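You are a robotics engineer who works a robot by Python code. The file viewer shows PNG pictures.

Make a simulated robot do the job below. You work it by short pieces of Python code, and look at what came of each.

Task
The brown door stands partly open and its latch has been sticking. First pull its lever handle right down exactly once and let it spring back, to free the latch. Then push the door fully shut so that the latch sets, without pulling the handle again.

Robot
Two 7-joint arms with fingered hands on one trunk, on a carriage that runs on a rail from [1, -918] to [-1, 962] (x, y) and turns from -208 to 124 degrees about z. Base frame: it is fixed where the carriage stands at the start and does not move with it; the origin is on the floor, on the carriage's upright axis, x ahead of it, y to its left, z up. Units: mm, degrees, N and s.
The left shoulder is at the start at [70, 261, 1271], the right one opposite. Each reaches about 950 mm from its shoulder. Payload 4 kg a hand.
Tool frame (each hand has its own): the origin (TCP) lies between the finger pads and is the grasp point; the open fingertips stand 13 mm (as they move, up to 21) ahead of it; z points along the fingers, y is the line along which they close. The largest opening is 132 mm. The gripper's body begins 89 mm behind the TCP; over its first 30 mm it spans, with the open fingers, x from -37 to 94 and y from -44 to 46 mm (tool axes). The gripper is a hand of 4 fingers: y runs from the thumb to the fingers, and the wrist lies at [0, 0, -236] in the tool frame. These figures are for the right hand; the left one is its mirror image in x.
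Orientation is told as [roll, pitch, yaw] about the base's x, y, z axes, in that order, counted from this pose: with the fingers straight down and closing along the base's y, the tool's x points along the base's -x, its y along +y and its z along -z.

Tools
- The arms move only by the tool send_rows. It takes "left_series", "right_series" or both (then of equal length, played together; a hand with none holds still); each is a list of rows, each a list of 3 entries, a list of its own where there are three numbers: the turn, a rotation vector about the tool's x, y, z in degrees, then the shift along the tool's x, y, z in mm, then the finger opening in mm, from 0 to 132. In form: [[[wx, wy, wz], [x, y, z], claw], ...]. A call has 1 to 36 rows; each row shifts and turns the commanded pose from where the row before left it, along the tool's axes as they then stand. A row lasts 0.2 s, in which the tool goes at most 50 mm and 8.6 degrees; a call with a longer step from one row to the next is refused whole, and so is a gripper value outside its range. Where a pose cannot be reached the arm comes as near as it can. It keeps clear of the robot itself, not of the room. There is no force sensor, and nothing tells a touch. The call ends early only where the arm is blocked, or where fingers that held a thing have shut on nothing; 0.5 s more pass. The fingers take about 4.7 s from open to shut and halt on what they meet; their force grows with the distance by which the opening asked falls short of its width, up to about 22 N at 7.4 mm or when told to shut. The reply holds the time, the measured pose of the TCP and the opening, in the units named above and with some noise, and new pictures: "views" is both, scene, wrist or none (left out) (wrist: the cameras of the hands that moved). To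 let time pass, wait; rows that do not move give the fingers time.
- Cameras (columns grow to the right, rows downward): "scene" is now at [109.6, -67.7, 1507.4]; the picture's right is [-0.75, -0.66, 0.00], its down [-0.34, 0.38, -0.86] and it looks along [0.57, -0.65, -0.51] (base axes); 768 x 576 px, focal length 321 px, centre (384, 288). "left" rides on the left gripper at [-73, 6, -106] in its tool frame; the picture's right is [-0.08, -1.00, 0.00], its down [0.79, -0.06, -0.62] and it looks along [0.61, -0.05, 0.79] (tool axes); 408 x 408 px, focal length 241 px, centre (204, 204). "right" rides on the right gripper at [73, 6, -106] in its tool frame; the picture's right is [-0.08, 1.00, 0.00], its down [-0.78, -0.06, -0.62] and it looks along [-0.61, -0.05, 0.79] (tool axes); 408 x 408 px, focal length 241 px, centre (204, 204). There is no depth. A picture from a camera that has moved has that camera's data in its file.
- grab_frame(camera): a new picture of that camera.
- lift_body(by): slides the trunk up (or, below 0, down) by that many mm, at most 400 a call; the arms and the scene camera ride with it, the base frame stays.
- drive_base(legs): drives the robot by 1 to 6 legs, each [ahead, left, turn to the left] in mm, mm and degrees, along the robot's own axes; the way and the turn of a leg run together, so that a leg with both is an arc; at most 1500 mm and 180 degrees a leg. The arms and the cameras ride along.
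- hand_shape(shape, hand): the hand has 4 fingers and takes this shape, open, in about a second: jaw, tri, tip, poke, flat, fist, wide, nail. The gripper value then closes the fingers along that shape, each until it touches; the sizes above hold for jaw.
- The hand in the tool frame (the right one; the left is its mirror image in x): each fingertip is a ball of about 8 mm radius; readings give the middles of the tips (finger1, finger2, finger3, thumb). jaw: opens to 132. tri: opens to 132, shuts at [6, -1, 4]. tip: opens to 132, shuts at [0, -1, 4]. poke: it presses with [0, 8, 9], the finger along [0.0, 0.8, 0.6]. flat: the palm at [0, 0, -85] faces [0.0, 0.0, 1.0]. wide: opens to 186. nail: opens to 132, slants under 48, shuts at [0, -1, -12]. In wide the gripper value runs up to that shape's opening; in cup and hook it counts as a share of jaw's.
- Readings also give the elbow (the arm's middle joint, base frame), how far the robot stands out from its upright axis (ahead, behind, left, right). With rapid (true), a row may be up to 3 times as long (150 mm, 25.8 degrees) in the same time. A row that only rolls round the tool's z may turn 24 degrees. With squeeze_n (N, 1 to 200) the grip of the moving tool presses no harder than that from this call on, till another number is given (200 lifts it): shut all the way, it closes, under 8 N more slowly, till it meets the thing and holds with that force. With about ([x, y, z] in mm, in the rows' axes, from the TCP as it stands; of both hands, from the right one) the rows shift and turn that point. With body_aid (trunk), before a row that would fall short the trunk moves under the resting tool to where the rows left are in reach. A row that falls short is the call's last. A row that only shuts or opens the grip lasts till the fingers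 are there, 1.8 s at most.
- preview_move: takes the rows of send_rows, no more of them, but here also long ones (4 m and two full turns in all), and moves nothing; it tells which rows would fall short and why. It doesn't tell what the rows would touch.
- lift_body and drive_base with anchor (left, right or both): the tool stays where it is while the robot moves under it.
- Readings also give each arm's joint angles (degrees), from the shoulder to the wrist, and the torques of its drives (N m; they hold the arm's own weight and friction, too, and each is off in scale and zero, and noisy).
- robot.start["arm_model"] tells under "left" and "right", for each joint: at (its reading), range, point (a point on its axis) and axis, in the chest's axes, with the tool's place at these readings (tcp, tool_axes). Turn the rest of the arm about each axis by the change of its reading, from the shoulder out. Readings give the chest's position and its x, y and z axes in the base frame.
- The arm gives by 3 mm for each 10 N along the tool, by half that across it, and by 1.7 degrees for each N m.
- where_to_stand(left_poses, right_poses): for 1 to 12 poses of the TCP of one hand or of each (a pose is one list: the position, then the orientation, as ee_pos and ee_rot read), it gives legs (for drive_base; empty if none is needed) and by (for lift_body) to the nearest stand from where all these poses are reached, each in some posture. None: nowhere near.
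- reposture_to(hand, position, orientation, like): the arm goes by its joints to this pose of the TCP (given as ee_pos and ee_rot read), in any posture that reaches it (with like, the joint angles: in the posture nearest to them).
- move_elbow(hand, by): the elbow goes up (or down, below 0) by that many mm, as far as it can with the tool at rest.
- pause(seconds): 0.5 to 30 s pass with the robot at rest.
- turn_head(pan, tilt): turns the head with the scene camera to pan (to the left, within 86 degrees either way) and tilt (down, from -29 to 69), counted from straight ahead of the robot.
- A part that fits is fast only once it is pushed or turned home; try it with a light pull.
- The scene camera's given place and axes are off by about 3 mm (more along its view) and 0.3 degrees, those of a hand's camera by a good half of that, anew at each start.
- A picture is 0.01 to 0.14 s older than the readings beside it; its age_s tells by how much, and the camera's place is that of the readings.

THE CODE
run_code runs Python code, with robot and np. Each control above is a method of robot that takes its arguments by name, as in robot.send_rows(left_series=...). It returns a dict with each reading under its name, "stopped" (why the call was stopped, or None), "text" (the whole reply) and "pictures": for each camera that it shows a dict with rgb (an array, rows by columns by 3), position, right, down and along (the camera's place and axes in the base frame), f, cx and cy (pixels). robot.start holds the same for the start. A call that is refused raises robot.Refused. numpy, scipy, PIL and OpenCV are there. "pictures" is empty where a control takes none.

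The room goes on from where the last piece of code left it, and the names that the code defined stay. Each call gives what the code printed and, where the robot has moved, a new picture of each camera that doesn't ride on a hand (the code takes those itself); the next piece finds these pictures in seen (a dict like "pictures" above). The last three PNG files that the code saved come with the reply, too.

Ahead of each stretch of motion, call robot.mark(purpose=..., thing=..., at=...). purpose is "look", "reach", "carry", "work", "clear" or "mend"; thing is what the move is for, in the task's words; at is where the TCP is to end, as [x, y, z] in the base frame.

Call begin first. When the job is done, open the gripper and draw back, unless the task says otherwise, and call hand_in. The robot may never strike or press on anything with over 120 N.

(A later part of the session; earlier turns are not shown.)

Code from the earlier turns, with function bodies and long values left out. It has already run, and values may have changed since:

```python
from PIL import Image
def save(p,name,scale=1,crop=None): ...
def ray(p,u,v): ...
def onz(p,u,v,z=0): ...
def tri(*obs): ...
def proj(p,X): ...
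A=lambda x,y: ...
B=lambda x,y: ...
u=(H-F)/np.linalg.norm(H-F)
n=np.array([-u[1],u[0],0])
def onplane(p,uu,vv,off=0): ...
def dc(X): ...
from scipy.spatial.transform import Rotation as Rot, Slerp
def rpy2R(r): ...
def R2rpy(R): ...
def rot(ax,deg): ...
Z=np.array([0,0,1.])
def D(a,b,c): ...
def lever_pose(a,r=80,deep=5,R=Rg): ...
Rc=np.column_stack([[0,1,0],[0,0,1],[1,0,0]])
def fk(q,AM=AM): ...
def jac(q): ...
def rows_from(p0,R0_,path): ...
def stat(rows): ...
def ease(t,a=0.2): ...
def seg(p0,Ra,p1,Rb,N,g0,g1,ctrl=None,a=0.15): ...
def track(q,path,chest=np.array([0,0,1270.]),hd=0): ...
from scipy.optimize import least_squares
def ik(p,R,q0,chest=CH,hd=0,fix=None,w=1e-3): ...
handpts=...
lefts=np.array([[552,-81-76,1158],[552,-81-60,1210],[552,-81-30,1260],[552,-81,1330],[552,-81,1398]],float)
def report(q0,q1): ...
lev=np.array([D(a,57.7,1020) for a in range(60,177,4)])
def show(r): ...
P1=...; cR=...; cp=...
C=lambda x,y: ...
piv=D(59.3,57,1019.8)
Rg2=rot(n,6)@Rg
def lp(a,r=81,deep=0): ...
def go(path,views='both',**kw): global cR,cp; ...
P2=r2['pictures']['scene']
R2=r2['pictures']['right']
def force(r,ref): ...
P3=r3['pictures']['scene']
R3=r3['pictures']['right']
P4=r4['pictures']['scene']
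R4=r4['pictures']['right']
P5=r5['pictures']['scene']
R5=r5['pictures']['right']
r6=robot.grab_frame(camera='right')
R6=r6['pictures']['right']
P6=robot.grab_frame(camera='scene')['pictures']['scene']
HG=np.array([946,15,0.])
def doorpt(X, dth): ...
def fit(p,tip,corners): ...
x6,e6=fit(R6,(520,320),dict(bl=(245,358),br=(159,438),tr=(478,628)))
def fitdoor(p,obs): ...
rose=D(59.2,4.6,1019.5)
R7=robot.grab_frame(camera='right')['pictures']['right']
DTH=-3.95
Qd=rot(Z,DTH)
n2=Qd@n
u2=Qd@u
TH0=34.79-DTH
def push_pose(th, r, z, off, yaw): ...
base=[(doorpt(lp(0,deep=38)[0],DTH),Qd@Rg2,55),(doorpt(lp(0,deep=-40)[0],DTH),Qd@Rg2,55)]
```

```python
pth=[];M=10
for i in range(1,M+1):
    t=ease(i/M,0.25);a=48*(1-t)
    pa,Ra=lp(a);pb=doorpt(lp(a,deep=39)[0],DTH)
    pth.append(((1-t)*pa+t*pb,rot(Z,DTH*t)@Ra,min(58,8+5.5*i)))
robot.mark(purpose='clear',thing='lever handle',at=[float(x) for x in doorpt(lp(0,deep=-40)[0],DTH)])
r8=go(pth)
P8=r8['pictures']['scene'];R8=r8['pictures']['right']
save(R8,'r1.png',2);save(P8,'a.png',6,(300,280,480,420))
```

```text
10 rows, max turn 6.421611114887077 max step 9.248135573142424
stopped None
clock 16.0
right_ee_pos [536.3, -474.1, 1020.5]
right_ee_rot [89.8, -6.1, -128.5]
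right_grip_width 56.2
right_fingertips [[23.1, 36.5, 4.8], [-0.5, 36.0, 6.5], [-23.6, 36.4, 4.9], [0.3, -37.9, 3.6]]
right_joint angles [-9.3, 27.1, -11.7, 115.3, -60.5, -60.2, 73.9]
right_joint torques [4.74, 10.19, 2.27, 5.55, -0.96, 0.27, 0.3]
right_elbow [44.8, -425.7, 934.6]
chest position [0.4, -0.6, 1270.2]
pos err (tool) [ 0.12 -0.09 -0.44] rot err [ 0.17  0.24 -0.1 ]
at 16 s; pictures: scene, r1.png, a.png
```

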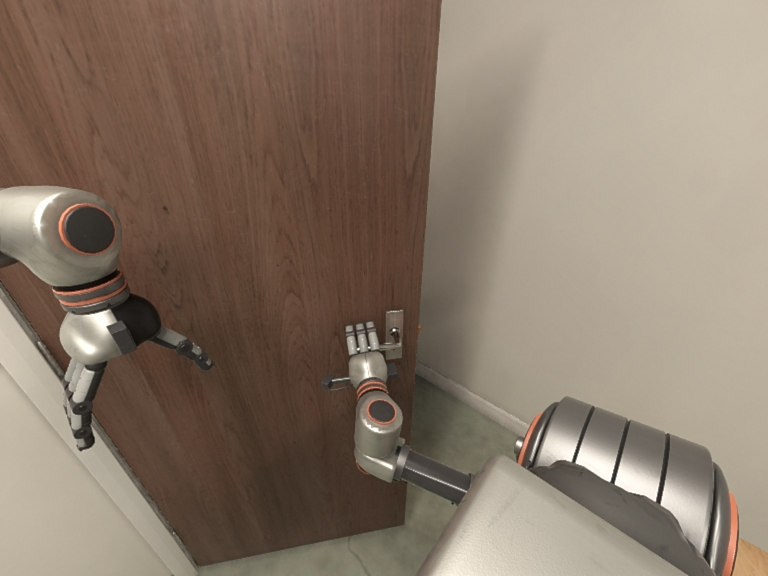

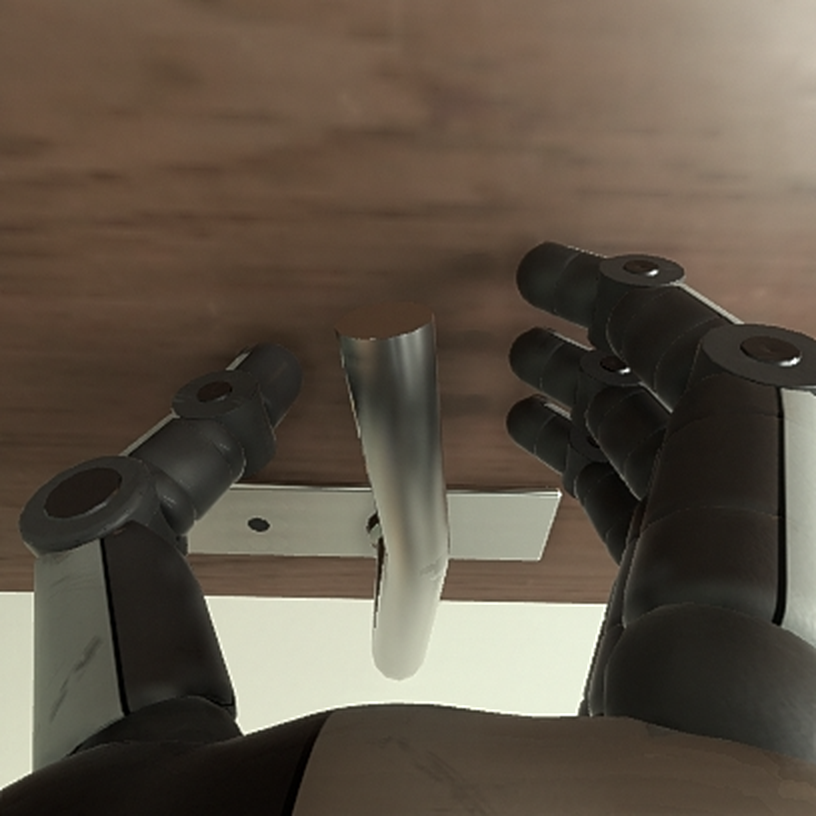

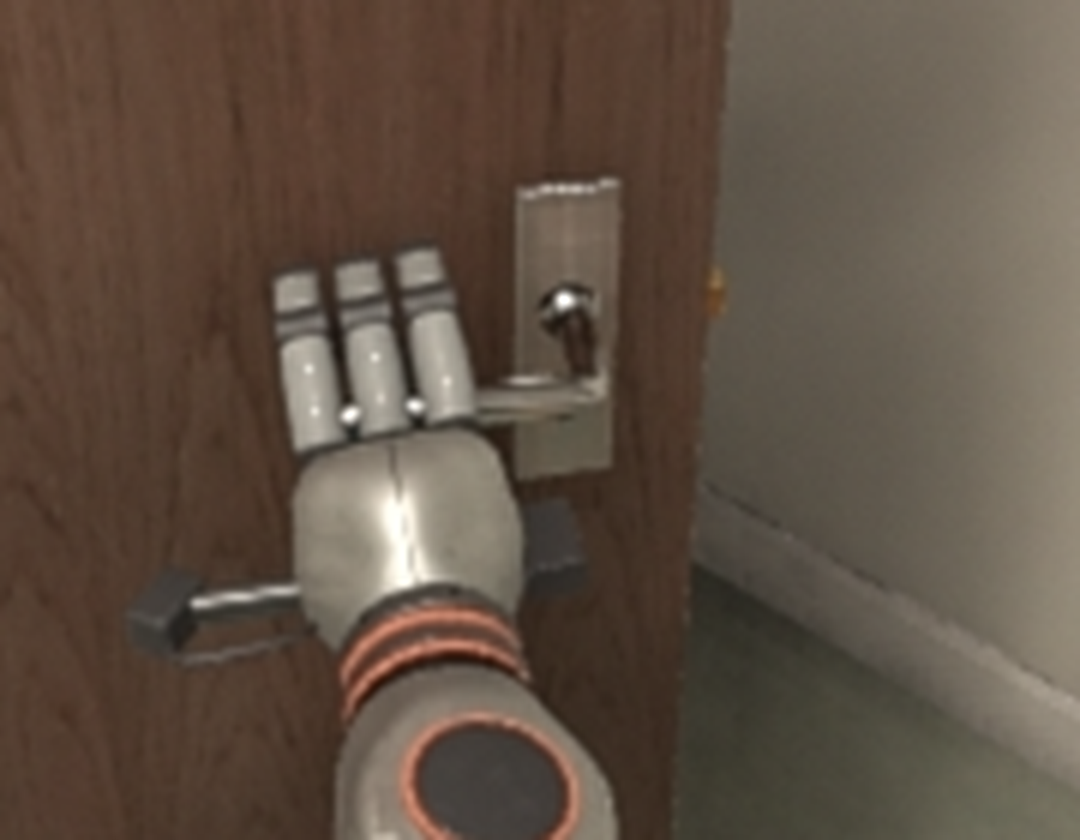

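```python
print(fit(R8,(385,320),dict(tr=(541,560))),fitdoor(P8,[(rose,C(566,310))]))
from scipy.interpolate import CubicSpline
RR,ZZ=510,1210
def retreat_path(pe,Re,N=16):
    pts=np.array([cp,cp+n2*35,cp+n2*70+Z*4,cp+n2*84+Z*40+u2*12,cp+n2*74+Z*105+u2*50,pe])
    d=np.r_[0,np.cumsum(np.linalg.norm(np.diff(pts,axis=0),axis=1))];cs=CubicSpline(d/d[-1],pts,bc_type='natural')
    sl=Slerp([0,1],Rot.from_matrix([cR,Re]));out=[]
    for i in range(1,N+1):
        t=min(1,ease(i/N,0.2));out.append((cs(t),sl(t).as_matrix(),58 if t<0.3 else max(15,58-(t-0.3)*70)))
    return out
pe,Re=push_pose(TH0,RR,ZZ,40,-34)
rp=retreat_path(pe,Re)
lev2=np.array([doorpt(x,DTH) for x in lev])
print([round(min(np.linalg.norm(lev2-(p+R@np.array(h)),axis=1).min() for h in ([0,-g/2-10,4],[0,-g/2-22,-15],[0,g/2+8,5]))) for p,R,g in rp])
print('left clr',[round(min(np.linalg.norm(p+handpts@R.T-l,axis=1).min() for l in lefts)) for p,R,g in rp])
for yaw,off in [(-8,-15),(-8,-25),(-12,-25),(-12,-30),(-4,-15)]:
    pth=rp+[(*push_pose(th,RR,ZZ,4,yaw+(-34-yaw)*th/TH0),15) for th in (TH0,30,20,10,5,0)]+[(*push_pose(0,RR,ZZ,off,yaw),15)]
    print(yaw,off,pth[-1][0],robot.preview_move(right_series=rows_from(cp,cR,pth))['text'].split('\n')[0])
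```

```text
(array([-3.69, -0.05]), array([-0.01,  2.48, -1.21, -2.19])) (array([-3.86]), array([ 0.19, -0.06]))
[54, 48, 39, 41, 42, 40, 48, 63, 79, 94, 112, 133, 155, 171, 181, 185]
left clr [229, 225, 220, 217, 206, 185, 164, 145, 126, 110, 96, 86, 82, 85, 84, 84]
-8 -15 [ 966. -495. 1210.] every row is in reach
-8 -25 [ 976. -495. 1210.] every row is in reach
-12 -25 [ 976. -495. 1210.] every row is in reach
-12 -30 [ 981. -495. 1210.] right hand would fall short: row 23 (row 23: the arm is stretched; short by 6.0 mm and 0.0 degrees; another posture of the arm reaches the last pose; with body_aid the robot looks for a place from which the rows are in reach)
-4 -15 [ 966. -495. 1210.] every row is in reach
at 16 s; pictures: scene
```

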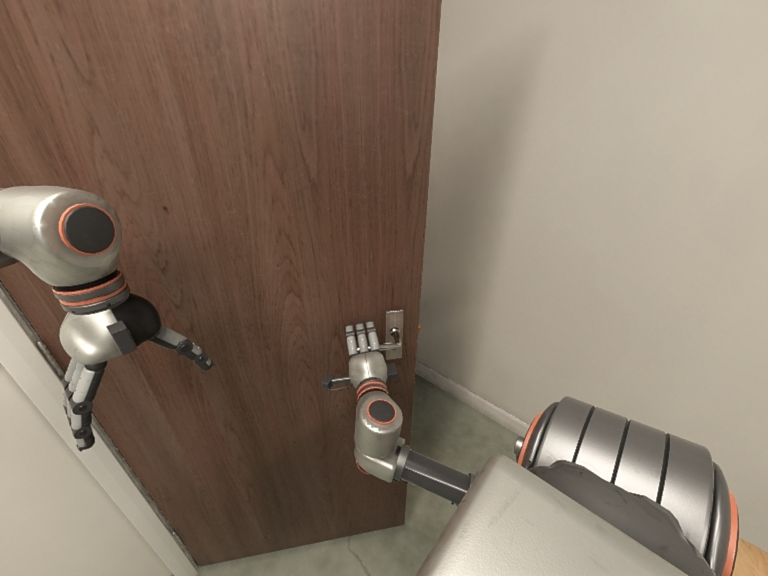

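```python
RR,ZZ=510,1225
TH0=34.79+3.8
pe,Re=push_pose(TH0,RR,ZZ,38,-34)
rp=retreat_path(pe,Re,N=14)
robot.mark(purpose='reach',thing='brown door',at=[float(x) for x in push_pose(TH0,RR,ZZ,4,-34)[0]])
r9=go(rp,views=None)
if not r9['stopped']:
    r9=robot.hand_shape(shape='fist',hand='right');show(r9)
R9=robot.grab_frame(camera='right')['pictures']['right']
P9=robot.grab_frame(camera='scene')['pictures']['scene']
save(R9,'r1.png',2);save(P9,'a.png',4,(220,220,480,420))
```

```text
14 rows, max turn 0.6824772795172949 max step 31.11333564422976
stopped None
clock 19.3
right_ee_pos [602.5, -362.7, 1225.7]
right_ee_rot [90.0, 0.0, -123.9]
right_grip_width 15.3
right_fingertips [[22.7, 15.5, 5.1], [-0.2, 15.0, 5.1], [-22.6, 14.7, 5.0], [-0.1, -16.7, 3.2]]
right_joint angles [24.5, 13.1, -22.5, 125.1, -46.8, -81.0, 39.8]
right_joint torques [12.99, 4.43, 0.99, 2.87, -0.63, 0.9, 0.3]
right_elbow [250.0, -334.6, 953.1]
chest position [0.3, -0.7, 1270.2]
pos err (tool) [0.51 0.7  0.14] rot err [ 0.   0.1 -0. ]
stopped None
clock 20.9
right_ee_pos [602.6, -362.6, 1225.8]
right_ee_rot [90.0, 0.0, -123.9]
right_grip_width 0.0
right_fingertips [[23.1, -40.2, -97.3], [-0.5, -4.1, 5.8], [-23.1, -39.6, -101.1], [-0.1, -11.5, -0.6]]
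right_joint angles [24.5, 13.2, -22.5, 125.1, -46.7, -80.9, 39.8]
right_joint torques [12.91, 4.12, 0.74, 2.49, -0.7, 0.76, 0.32]
right_elbow [250.0, -334.6, 953.1]
chest position [0.3, -0.7, 1270.2]
at 21 s; pictures: scene, r1.png, a.png
```

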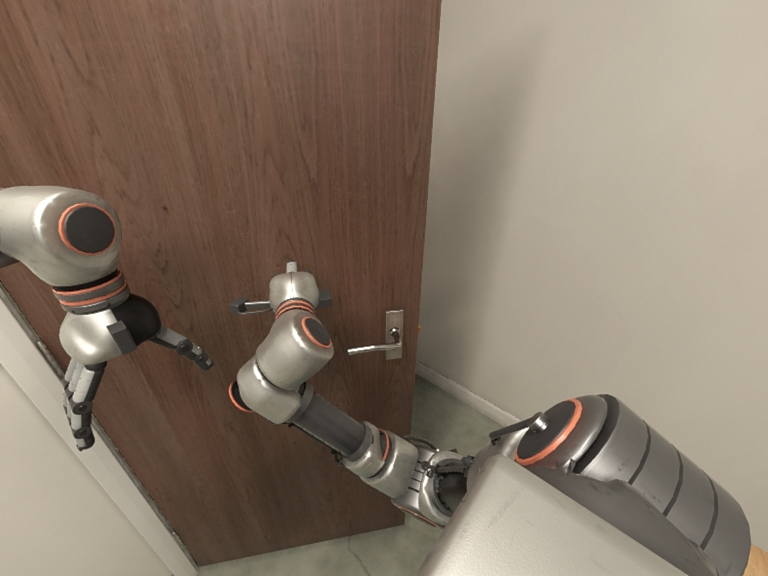

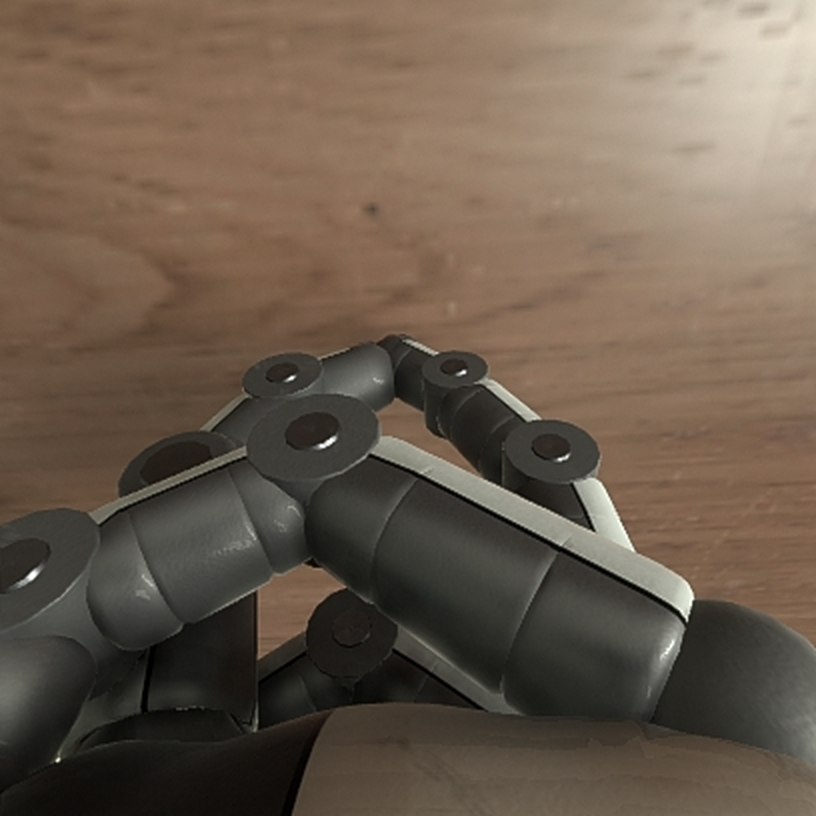

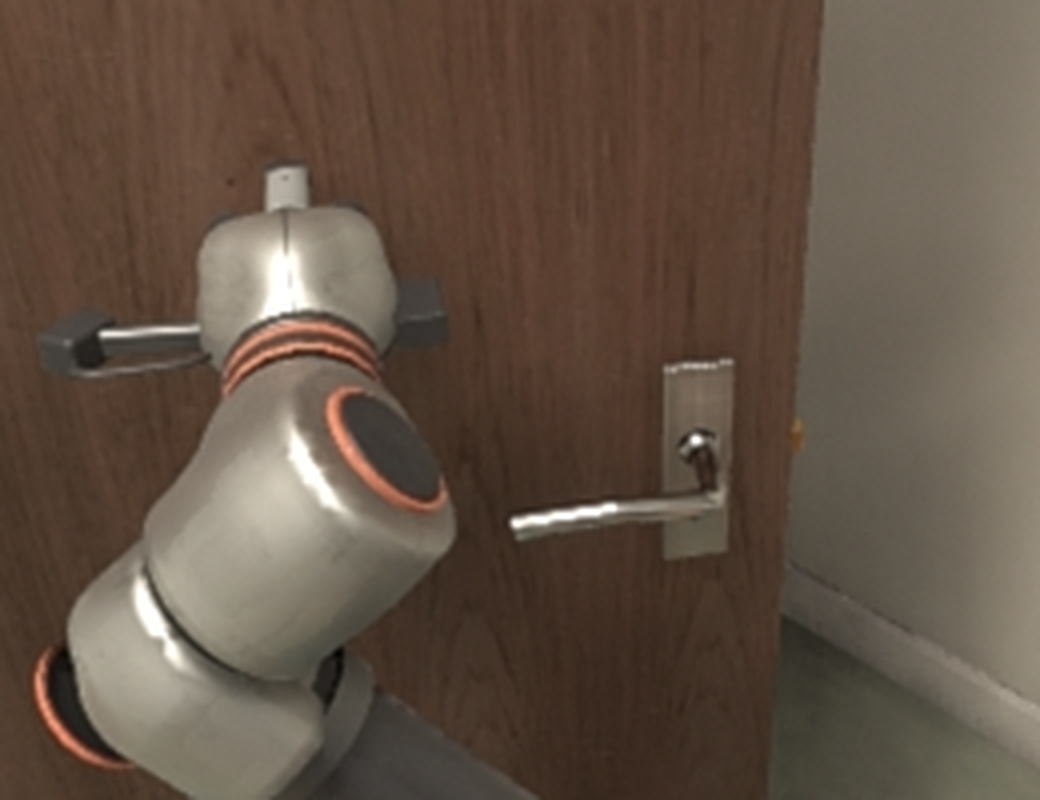

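```python
YE=-10
def pp(th,off=14): return push_pose(th,RR,ZZ,off,YE+(-34-YE)*max(th,0)/TH0)
pth=[(*pp(TH0,o),0) for o in (30,21,14)]
steps=np.array([6,7,9,11,13]+[15]*12+[14,12,11,9,8,6,4,2],float)
cum=np.cumsum(steps)/steps.sum()
pth+=[(*pp(TH0+(5-TH0)*c),0) for c in cum]
tx=robot.preview_move(right_series=rows_from(cp,cR,pth+[(*pp(0,-22),0)]))['text'];print(tx)
if tx.startswith('every'):
    robot.mark(purpose='work',thing='brown door',at=[float(x) for x in pp(0)[0]])
    r10=go(pth)
    R10=robot.grab_frame(camera='right')['pictures']['right']
    P10=robot.grab_frame(camera='scene')['pictures']['scene']
    save(R10,'r1.png',2);save(P10,'a.png',5,(200,160,420,340))
```

```text
every row is in reach
right fingertips at the last pose, as now bent (base frame): [[881.0, -456.0, 1184.0], [979.0, -496.0, 1220.0], [870.0, -500.0, 1184.0], [973.0, -495.0, 1212.0]]
28 rows, max turn 1.0731362727940785 max step 15.360917479198125
stopped None
clock 26.9
right_ee_pos [892.6, -492.3, 1223.9]
right_ee_rot [90.1, 0.3, -103.5]
right_grip_width 0.0
right_fingertips [[23.1, -40.2, -97.3], [0.1, -11.3, 1.8], [-23.1, -39.6, -101.1], [0.6, -18.9, -4.5]]
right_joint angles [51.8, 23.8, -17.6, 66.0, -10.7, -29.1, 38.2]
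right_joint torques [21.62, 7.59, 2.0, 5.54, -0.72, 0.76, 0.26]
right_elbow [357.7, -402.0, 1082.6]
chest position [0.5, -0.7, 1270.3]
pos err (tool) [-0.02 -1.1   0.02] rot err [-0.1  -0.39  0.3 ]
at 27 s; pictures: scene, r1.png, a.png
```

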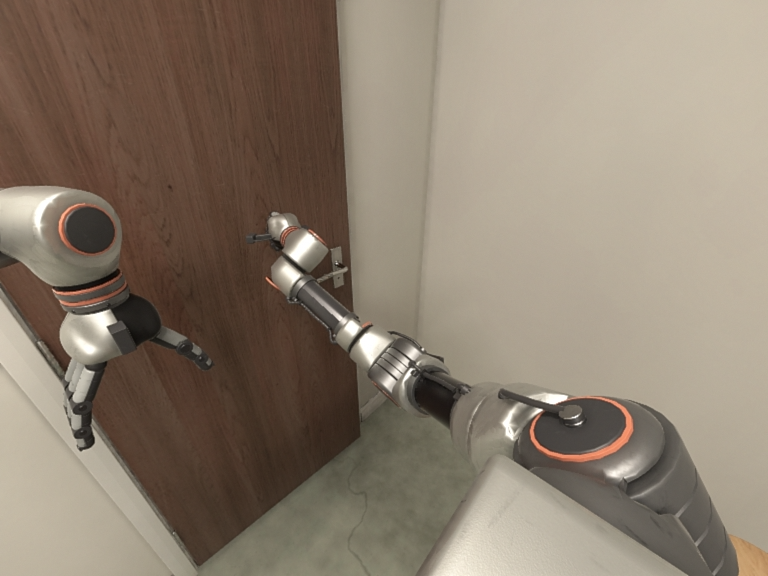

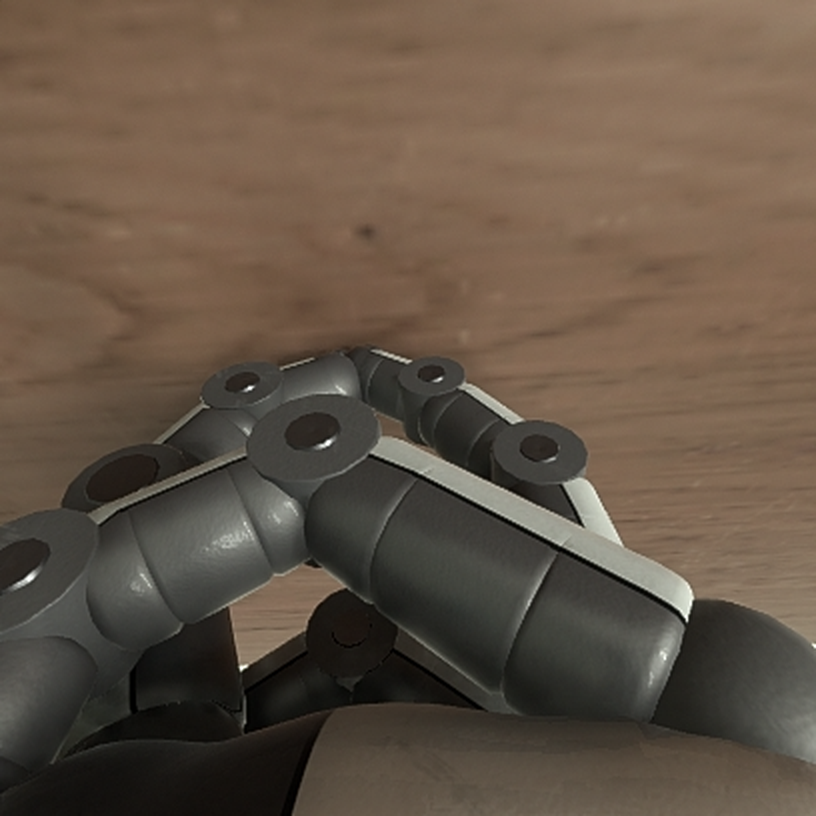

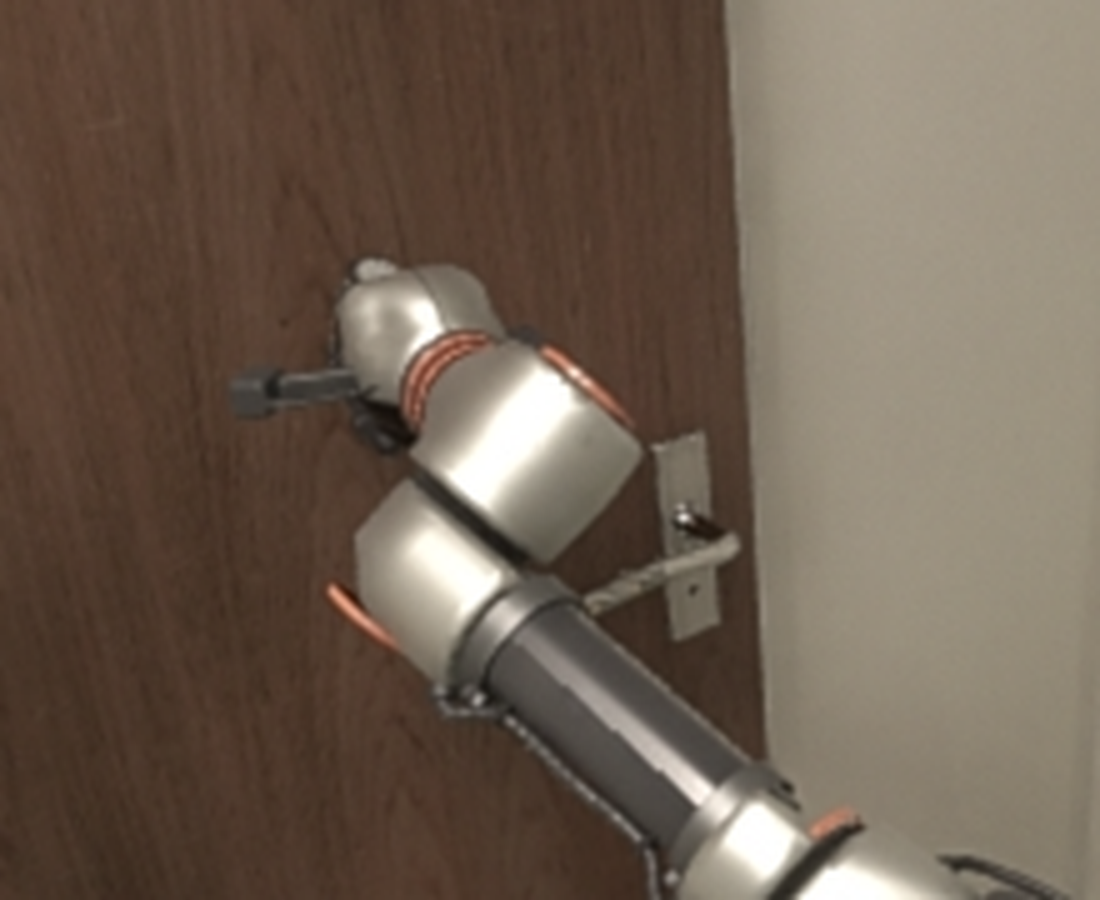

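```python
E=lambda x,y:(200+x/5,160+y/5)
print(34.79-fitdoor(P10,[(rose,E(686,517))])[0],34.79-fitdoor(P10,[(D(0,0,14),(360.5,436))])[0])
r11=go([(*pp(th,14-(5-th)*0.8),0) for th in (4.5,3.8,3.1,2.4,1.8,1.3,0.8,0.4,0)])
print('F',force(r11,r10))
P11=r11['pictures']['scene'];R11=r11['pictures']['right']
save(R11,'r1.png',2);save(P11,'a.png',5,(200,160,420,340));save(P11,'b.png',8,(290,370,410,470))
```

```text
[5.22] [5.23]
9 rows, max turn 0.4353459445452205 max step 6.791536938746683
stopped None
clock 29.2
right_ee_pos [931.9, -495.5, 1226.3]
right_ee_rot [89.6, 0.0, -100.1]
right_grip_width 0.0
right_fingertips [[23.1, -40.2, -97.3], [-0.3, -13.0, -0.9], [-23.1, -39.6, -101.1], [-0.3, -22.3, -3.8]]
right_joint angles [60.3, 22.5, -22.1, 50.5, -4.4, -20.0, 34.3]
right_joint torques [24.01, 4.19, -0.36, 3.85, -0.22, 0.86, 0.25]
right_elbow [386.5, -393.3, 1124.5]
chest position [-5.2, -0.2, 1270.7]
pos err (tool) [-2.07  1.3  -8.87] rot err [ 0.4 -0.1  0. ]
F [ 2.22  1.03 32.33]
at 29 s; pictures: scene, r1.png, a.png, b.png
```

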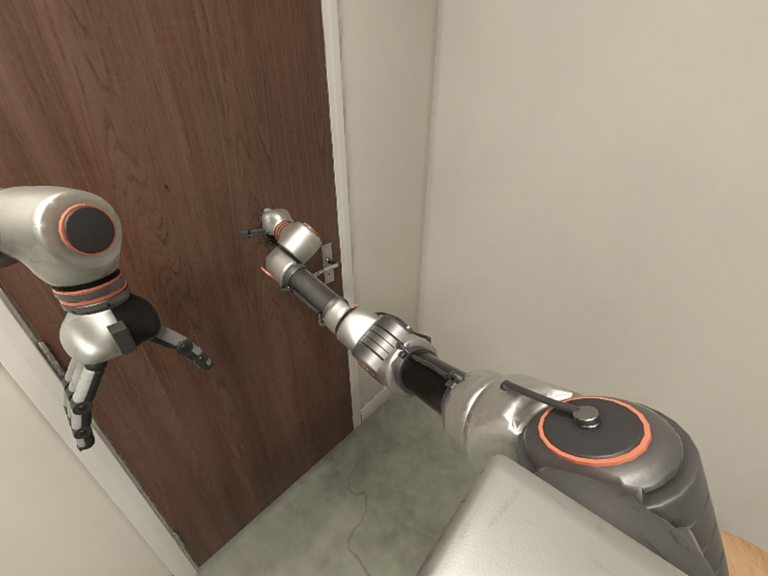

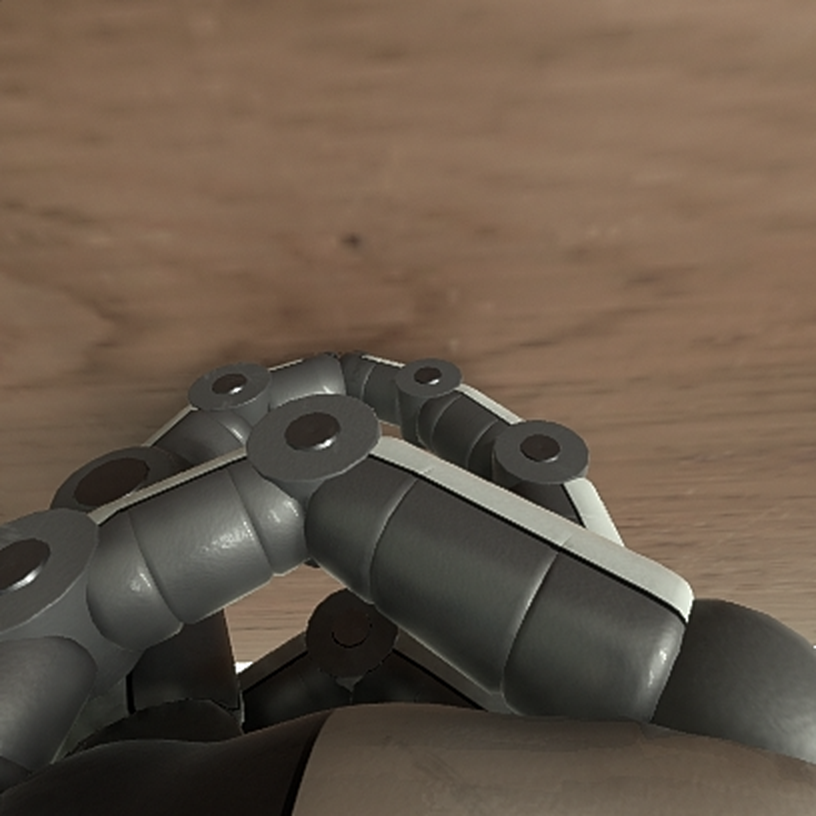

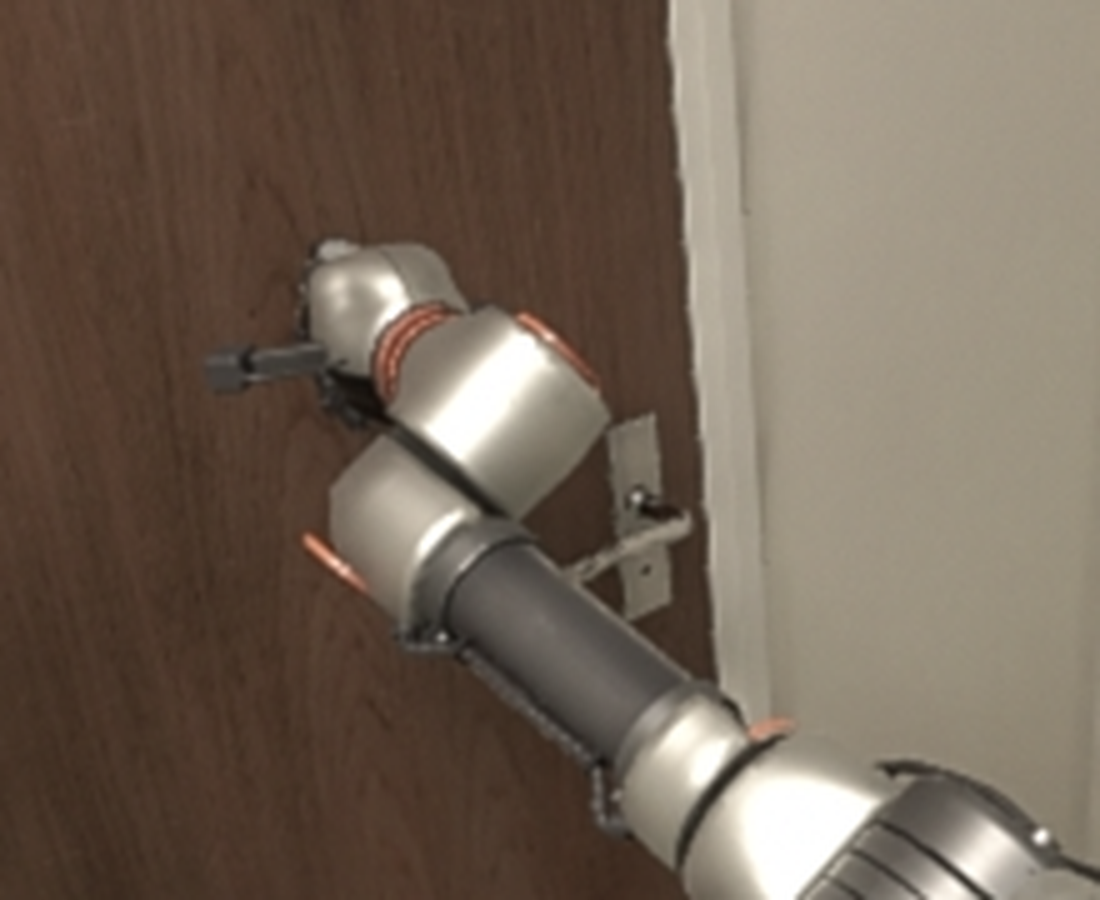

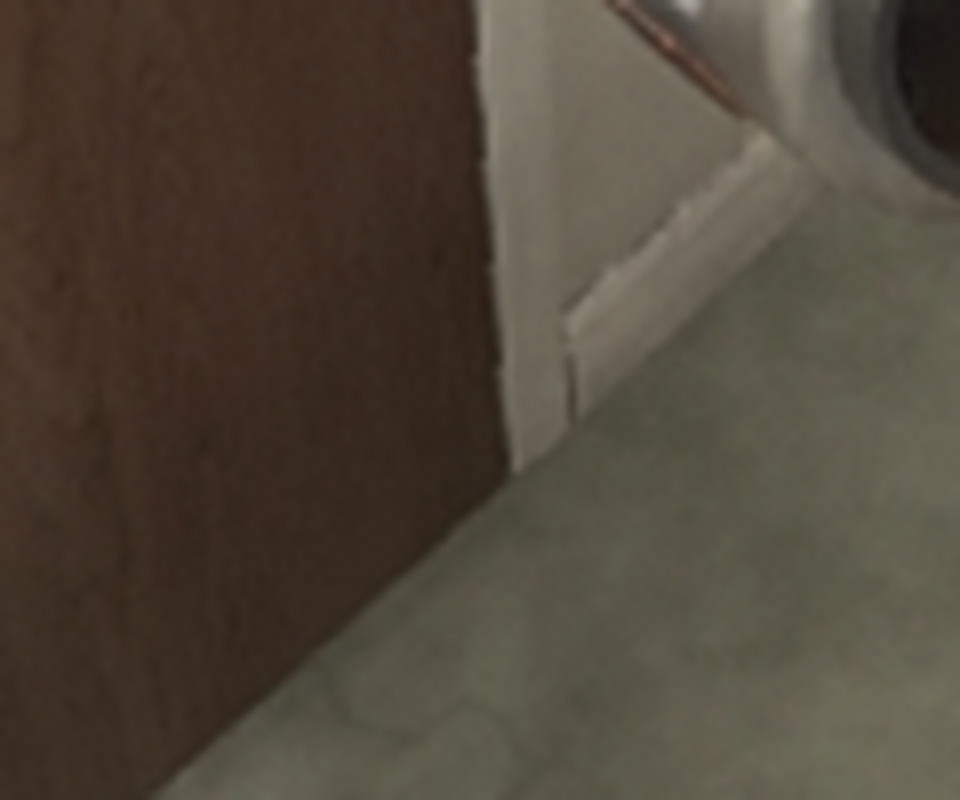

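```python
G=lambda x,y:(290+x/8,370+y/8)
print(P11['position'],P11['along'],P10['position'],P10['along'])
print(34.79-fitdoor(P11,[(rose,E(639,499))])[0],34.79-fitdoor(P11,[(D(0,0,14),G(513,473))])[0])
print('frame foot',onz(P11,*G(520,472)),onz(P11,*G(572,428)),'baseboard',onz(P11,*G(585,418)),onz(P11,*G(815,195)))
print('door foot',onz(P11,*G(513,473),10),onz(P11,*G(150,797),10))
P11b=robot.grab_frame(camera='scene')['pictures']['scene']
save(P11b,'a.png',8,(290,0,390,120));save(P11b,'b.png',12,(300,225,370,295))
```

```text
[ 104.3  -67.5 1508.2] [ 0.57 -0.65 -0.51] [ 109.7  -67.7 1507.7] [ 0.57 -0.65 -0.51]
[1.31] [1.18]
frame foot [ 940.51 -779.37    0.  ] [ 938.19 -825.9     0.  ] baseboard [ 937.05 -837.22   -0.  ] [  942.51 -1085.29     0.  ]
door foot [ 937.9  -771.09   10.  ] [ 943.65 -481.03   10.  ]
at 29 s; pictures: a.png, b.png
```

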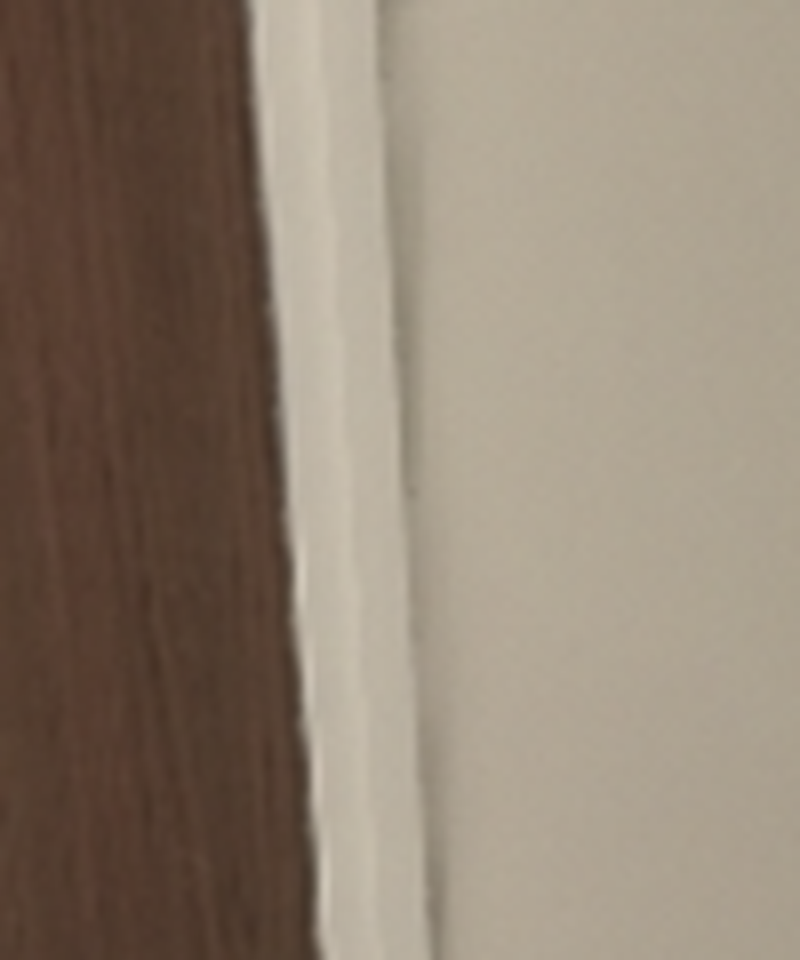

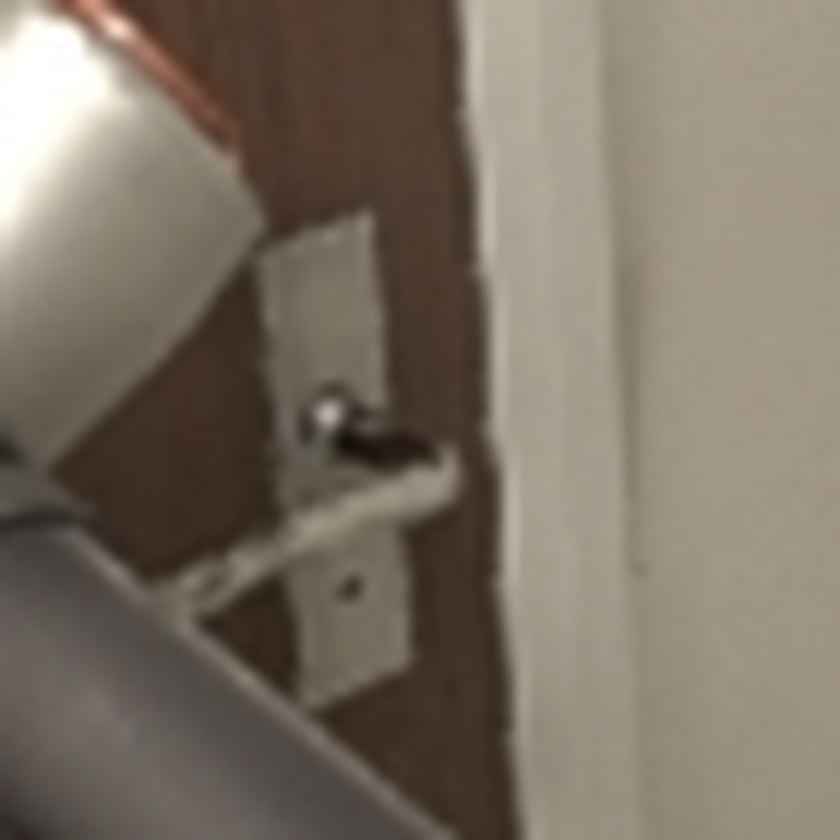

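```python
off=10;log=[]
for k in range(4):
    r12=go([(*pp(0,off-2.5),0),(*pp(0,off-5),0)]);off-=5
    f=force(r12,r10);lag=cp[0]-r12['right_ee_pos'][0];log.append(r12)
    print('== off',off,'x',r12['right_ee_pos'][0],'lag',lag,'F',f)
    if r12['stopped'] or lag>17 or f[2]>62: break
P12=r12['pictures']['scene'];R12=r12['pictures']['right']
save(R12,'r1.png',2);save(P12,'a.png',12,(300,225,370,295));save(P12,'b.png',8,(290,370,410,470))
```

```text
2 rows, max turn 0.0 max step 2.5
stopped None
clock 29.9
right_ee_pos [933.1, -495.0, 1228.8]
right_ee_rot [89.6, 0.1, -99.9]
right_grip_width 0.0
right_fingertips [[23.1, -40.2, -97.3], [0.0, -14.0, -2.8], [-23.1, -39.6, -101.1], [0.4, -22.7, -4.3]]
right_joint angles [61.2, 22.3, -22.6, 48.9, -3.8, -19.4, 34.0]
right_joint torques [24.04, 0.87, -1.24, 3.46, 0.04, 1.32, 0.37]
right_elbow [392.4, -389.1, 1131.2]
chest position [-5.8, 1.0, 1271.5]
pos err (tool) [ -2.24   3.8  -12.7 ] rot err [0.4 0.1 0.1]
== off 5 x 933.1 lag 12.899999999999977 F [ 4.78  0.49 44.97]
2 rows, max turn 0.0 max step 2.5
stopped None
clock 30.8
right_ee_pos [936.5, -496.4, 1227.1]
right_ee_rot [89.4, -0.1, -100.0]
right_grip_width 0.0
right_fingertips [[23.1, -40.2, -97.3], [-0.2, -11.9, -4.2], [-23.1, -39.6, -101.1], [-0.3, -21.9, -6.3]]
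right_joint angles [62.2, 22.0, -23.1, 47.0, -3.4, -18.7, 33.7]
right_joint torques [23.56, -1.18, -2.33, 4.63, 0.22, 1.7, 0.4]
right_elbow [389.7, -388.5, 1132.2]
chest position [-7.1, 0.7, 1272.2]
pos err (tool) [ -3.9    2.1  -14.04] rot err [ 0.6 -0.  -0.1]
== off 0 x 936.5 lag 14.5 F [ 7.64  0.2  41.31]
2 rows, max turn 0.0 max step 2.5
stopped None
clock 31.6
right_ee_pos [941.4, -496.0, 1227.4]
right_ee_rot [89.2, -0.1, -99.9]
right_grip_width 0.0
right_fingertips [[23.1, -40.2, -97.3], [0.0, -11.7, -6.1], [-23.1, -39.6, -101.1], [0.0, -22.0, -8.3]]
right_joint angles [63.2, 21.6, -23.6, 45.0, -3.0, -17.9, 33.4]
right_joint torques [26.16, -2.93, -2.3, 6.06, 0.08, 2.39, 0.44]
right_elbow [394.9, -386.5, 1140.6]
chest position [-7.6, 0.2, 1272.1]
pos err (tool) [ -3.52   2.4  -14.2 ] rot err [ 0.8  0.1 -0.1]
== off -5 x 941.4 lag 14.600000000000023 F [ 9.11  2.92 49.07]
2 rows, max turn 0.0 max step 2.5
stopped None
clock 32.4
right_ee_pos [944.6, -496.7, 1224.6]
right_ee_rot [89.0, 0.1, -99.8]
right_grip_width 0.0
right_fingertips [[23.1, -40.2, -97.3], [-0.3, -10.1, -9.0], [-23.1, -39.6, -101.1], [-0.2, -19.8, -9.7]]
right_joint angles [64.2, 21.0, -23.7, 42.5, -3.1, -16.5, 33.2]
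right_joint torques [28.12, -4.31, -2.67, 7.35, 0.04, 2.95, 0.46]
right_elbow [399.9, -383.0, 1140.2]
chest position [-8.3, -0.4, 1270.6]
pos err (tool) [ -4.52  -0.4  -15.86] rot err [1.  0.2 0.1]
== off -10 x 944.6 lag 16.399999999999977 F [10.35  4.89 54.8 ]
at 32 s; pictures: scene, r1.png, a.png, b.png
```

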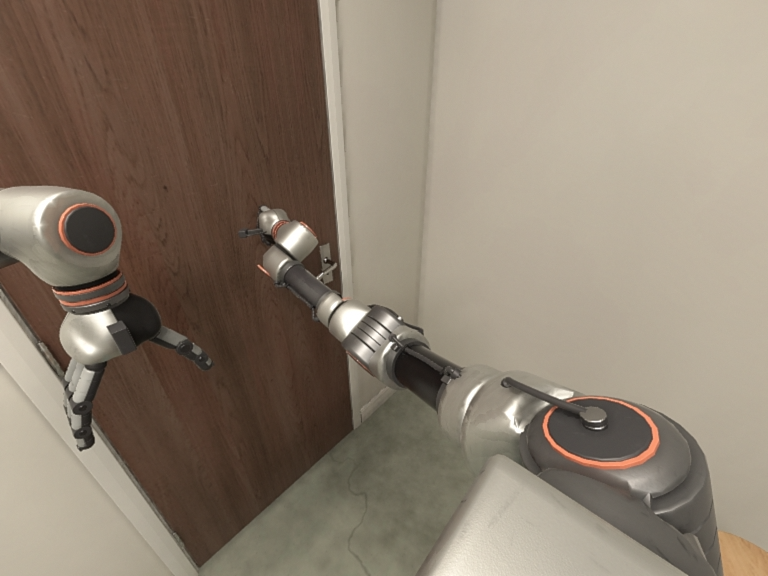

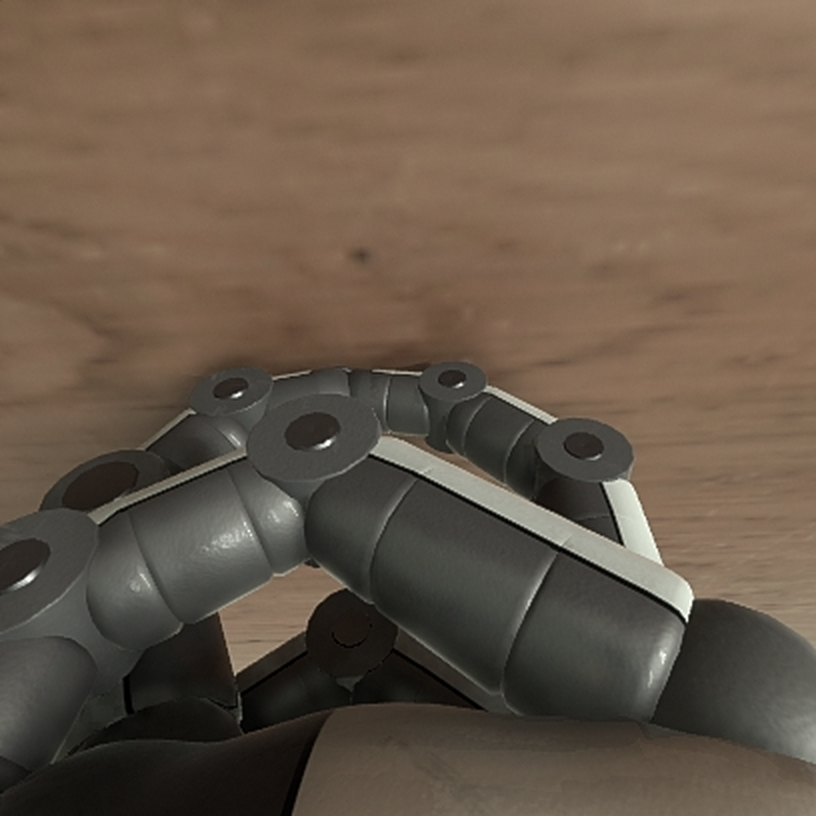

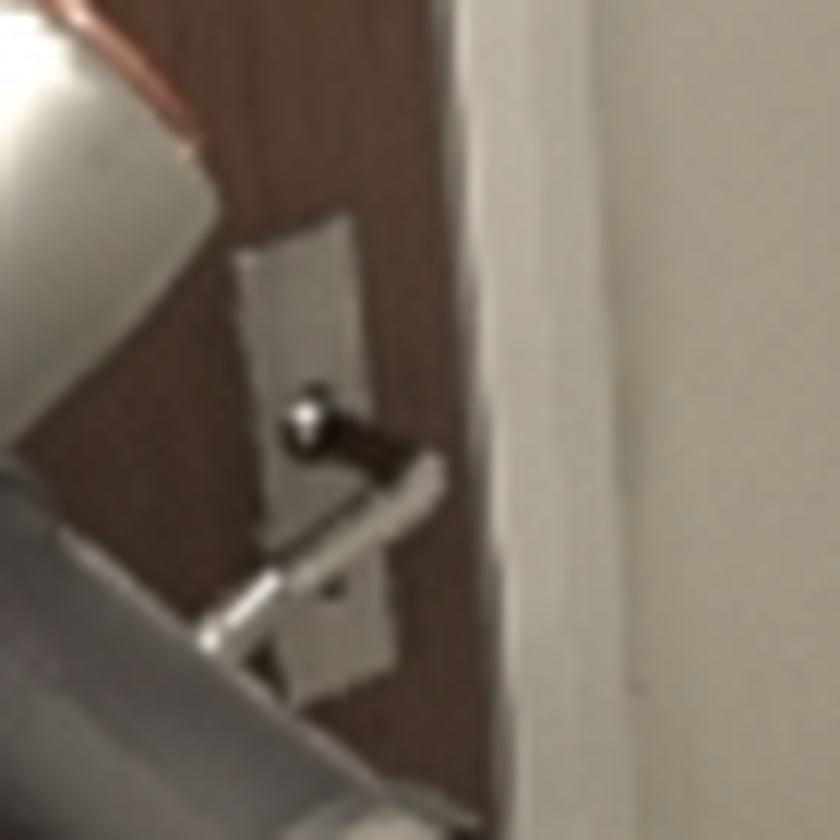

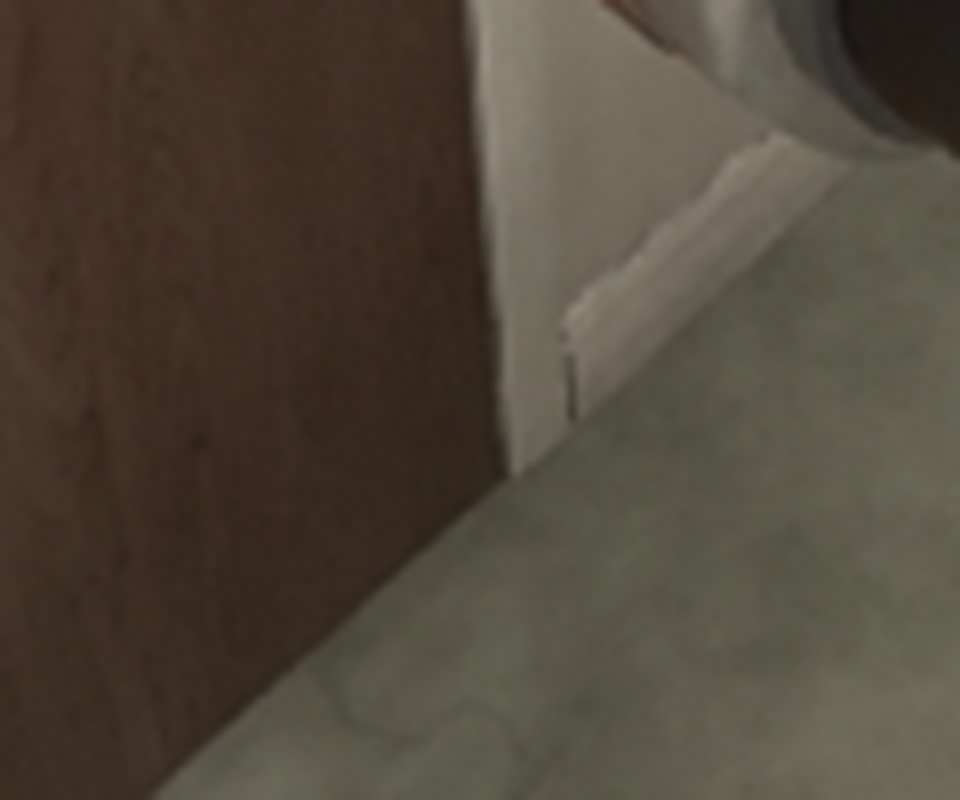

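```python
K=lambda x,y:(300+x/12,225+y/12)
def fit2(p,ro,kk):
    def f(x):
        T=piv+rot(n,x[1])@(u*58.3+Z*3.3)
        return np.r_[proj(p,doorpt(rose,x[0]))+[0,x[2]]-ro,proj(p,doorpt(T,x[0]))+[0,x[2]]-kk]
    r=least_squares(f,[33,5,0]);return 34.79-r.x[0],r.x[1],r.fun
print(fit2(P11b,K(332,420),K(280,548)),fit2(P12,K(311,423),K(283,583)))
for o,yaw,z_ in [(-20,-10,1225),(-25,-10,1225),(-28,-10,1225),(-30,-10,1225),(-30,-14,1225),(-33,-14,1225)]:
    print(o,yaw,robot.preview_move(right_series=rows_from(cp,cR,[(*push_pose(0,RR,z_,o,yaw),0)]))['text'].split('\n')[0])
ims=[Image.fromarray(r['pictures']['scene']['rgb']).crop((305,235,350,290)).resize((360,440),Image.LANCZOS) for r in [r11]+log]
W=Image.new('RGB',(360*5,440));[W.paste(m,(360*i,0)) for i,m in enumerate(ims)];W.save('a.png')
```

```text
(np.float64(1.2299570448529238), np.float64(4.757721471187036), array([-0.23,  0.04,  0.26, -0.04])) (np.float64(1.017144427247132), np.float64(16.890734491245205), array([ 0.33, -0.14, -0.39,  0.14]))
-20 -10 every row is in reach
-25 -10 every row is in reach
-28 -10 every row is in reach
-30 -10 every row is in reach
-30 -14 every row is in reach
-33 -14 every row is in reach
at 32 s; pictures: scene, a.png
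```

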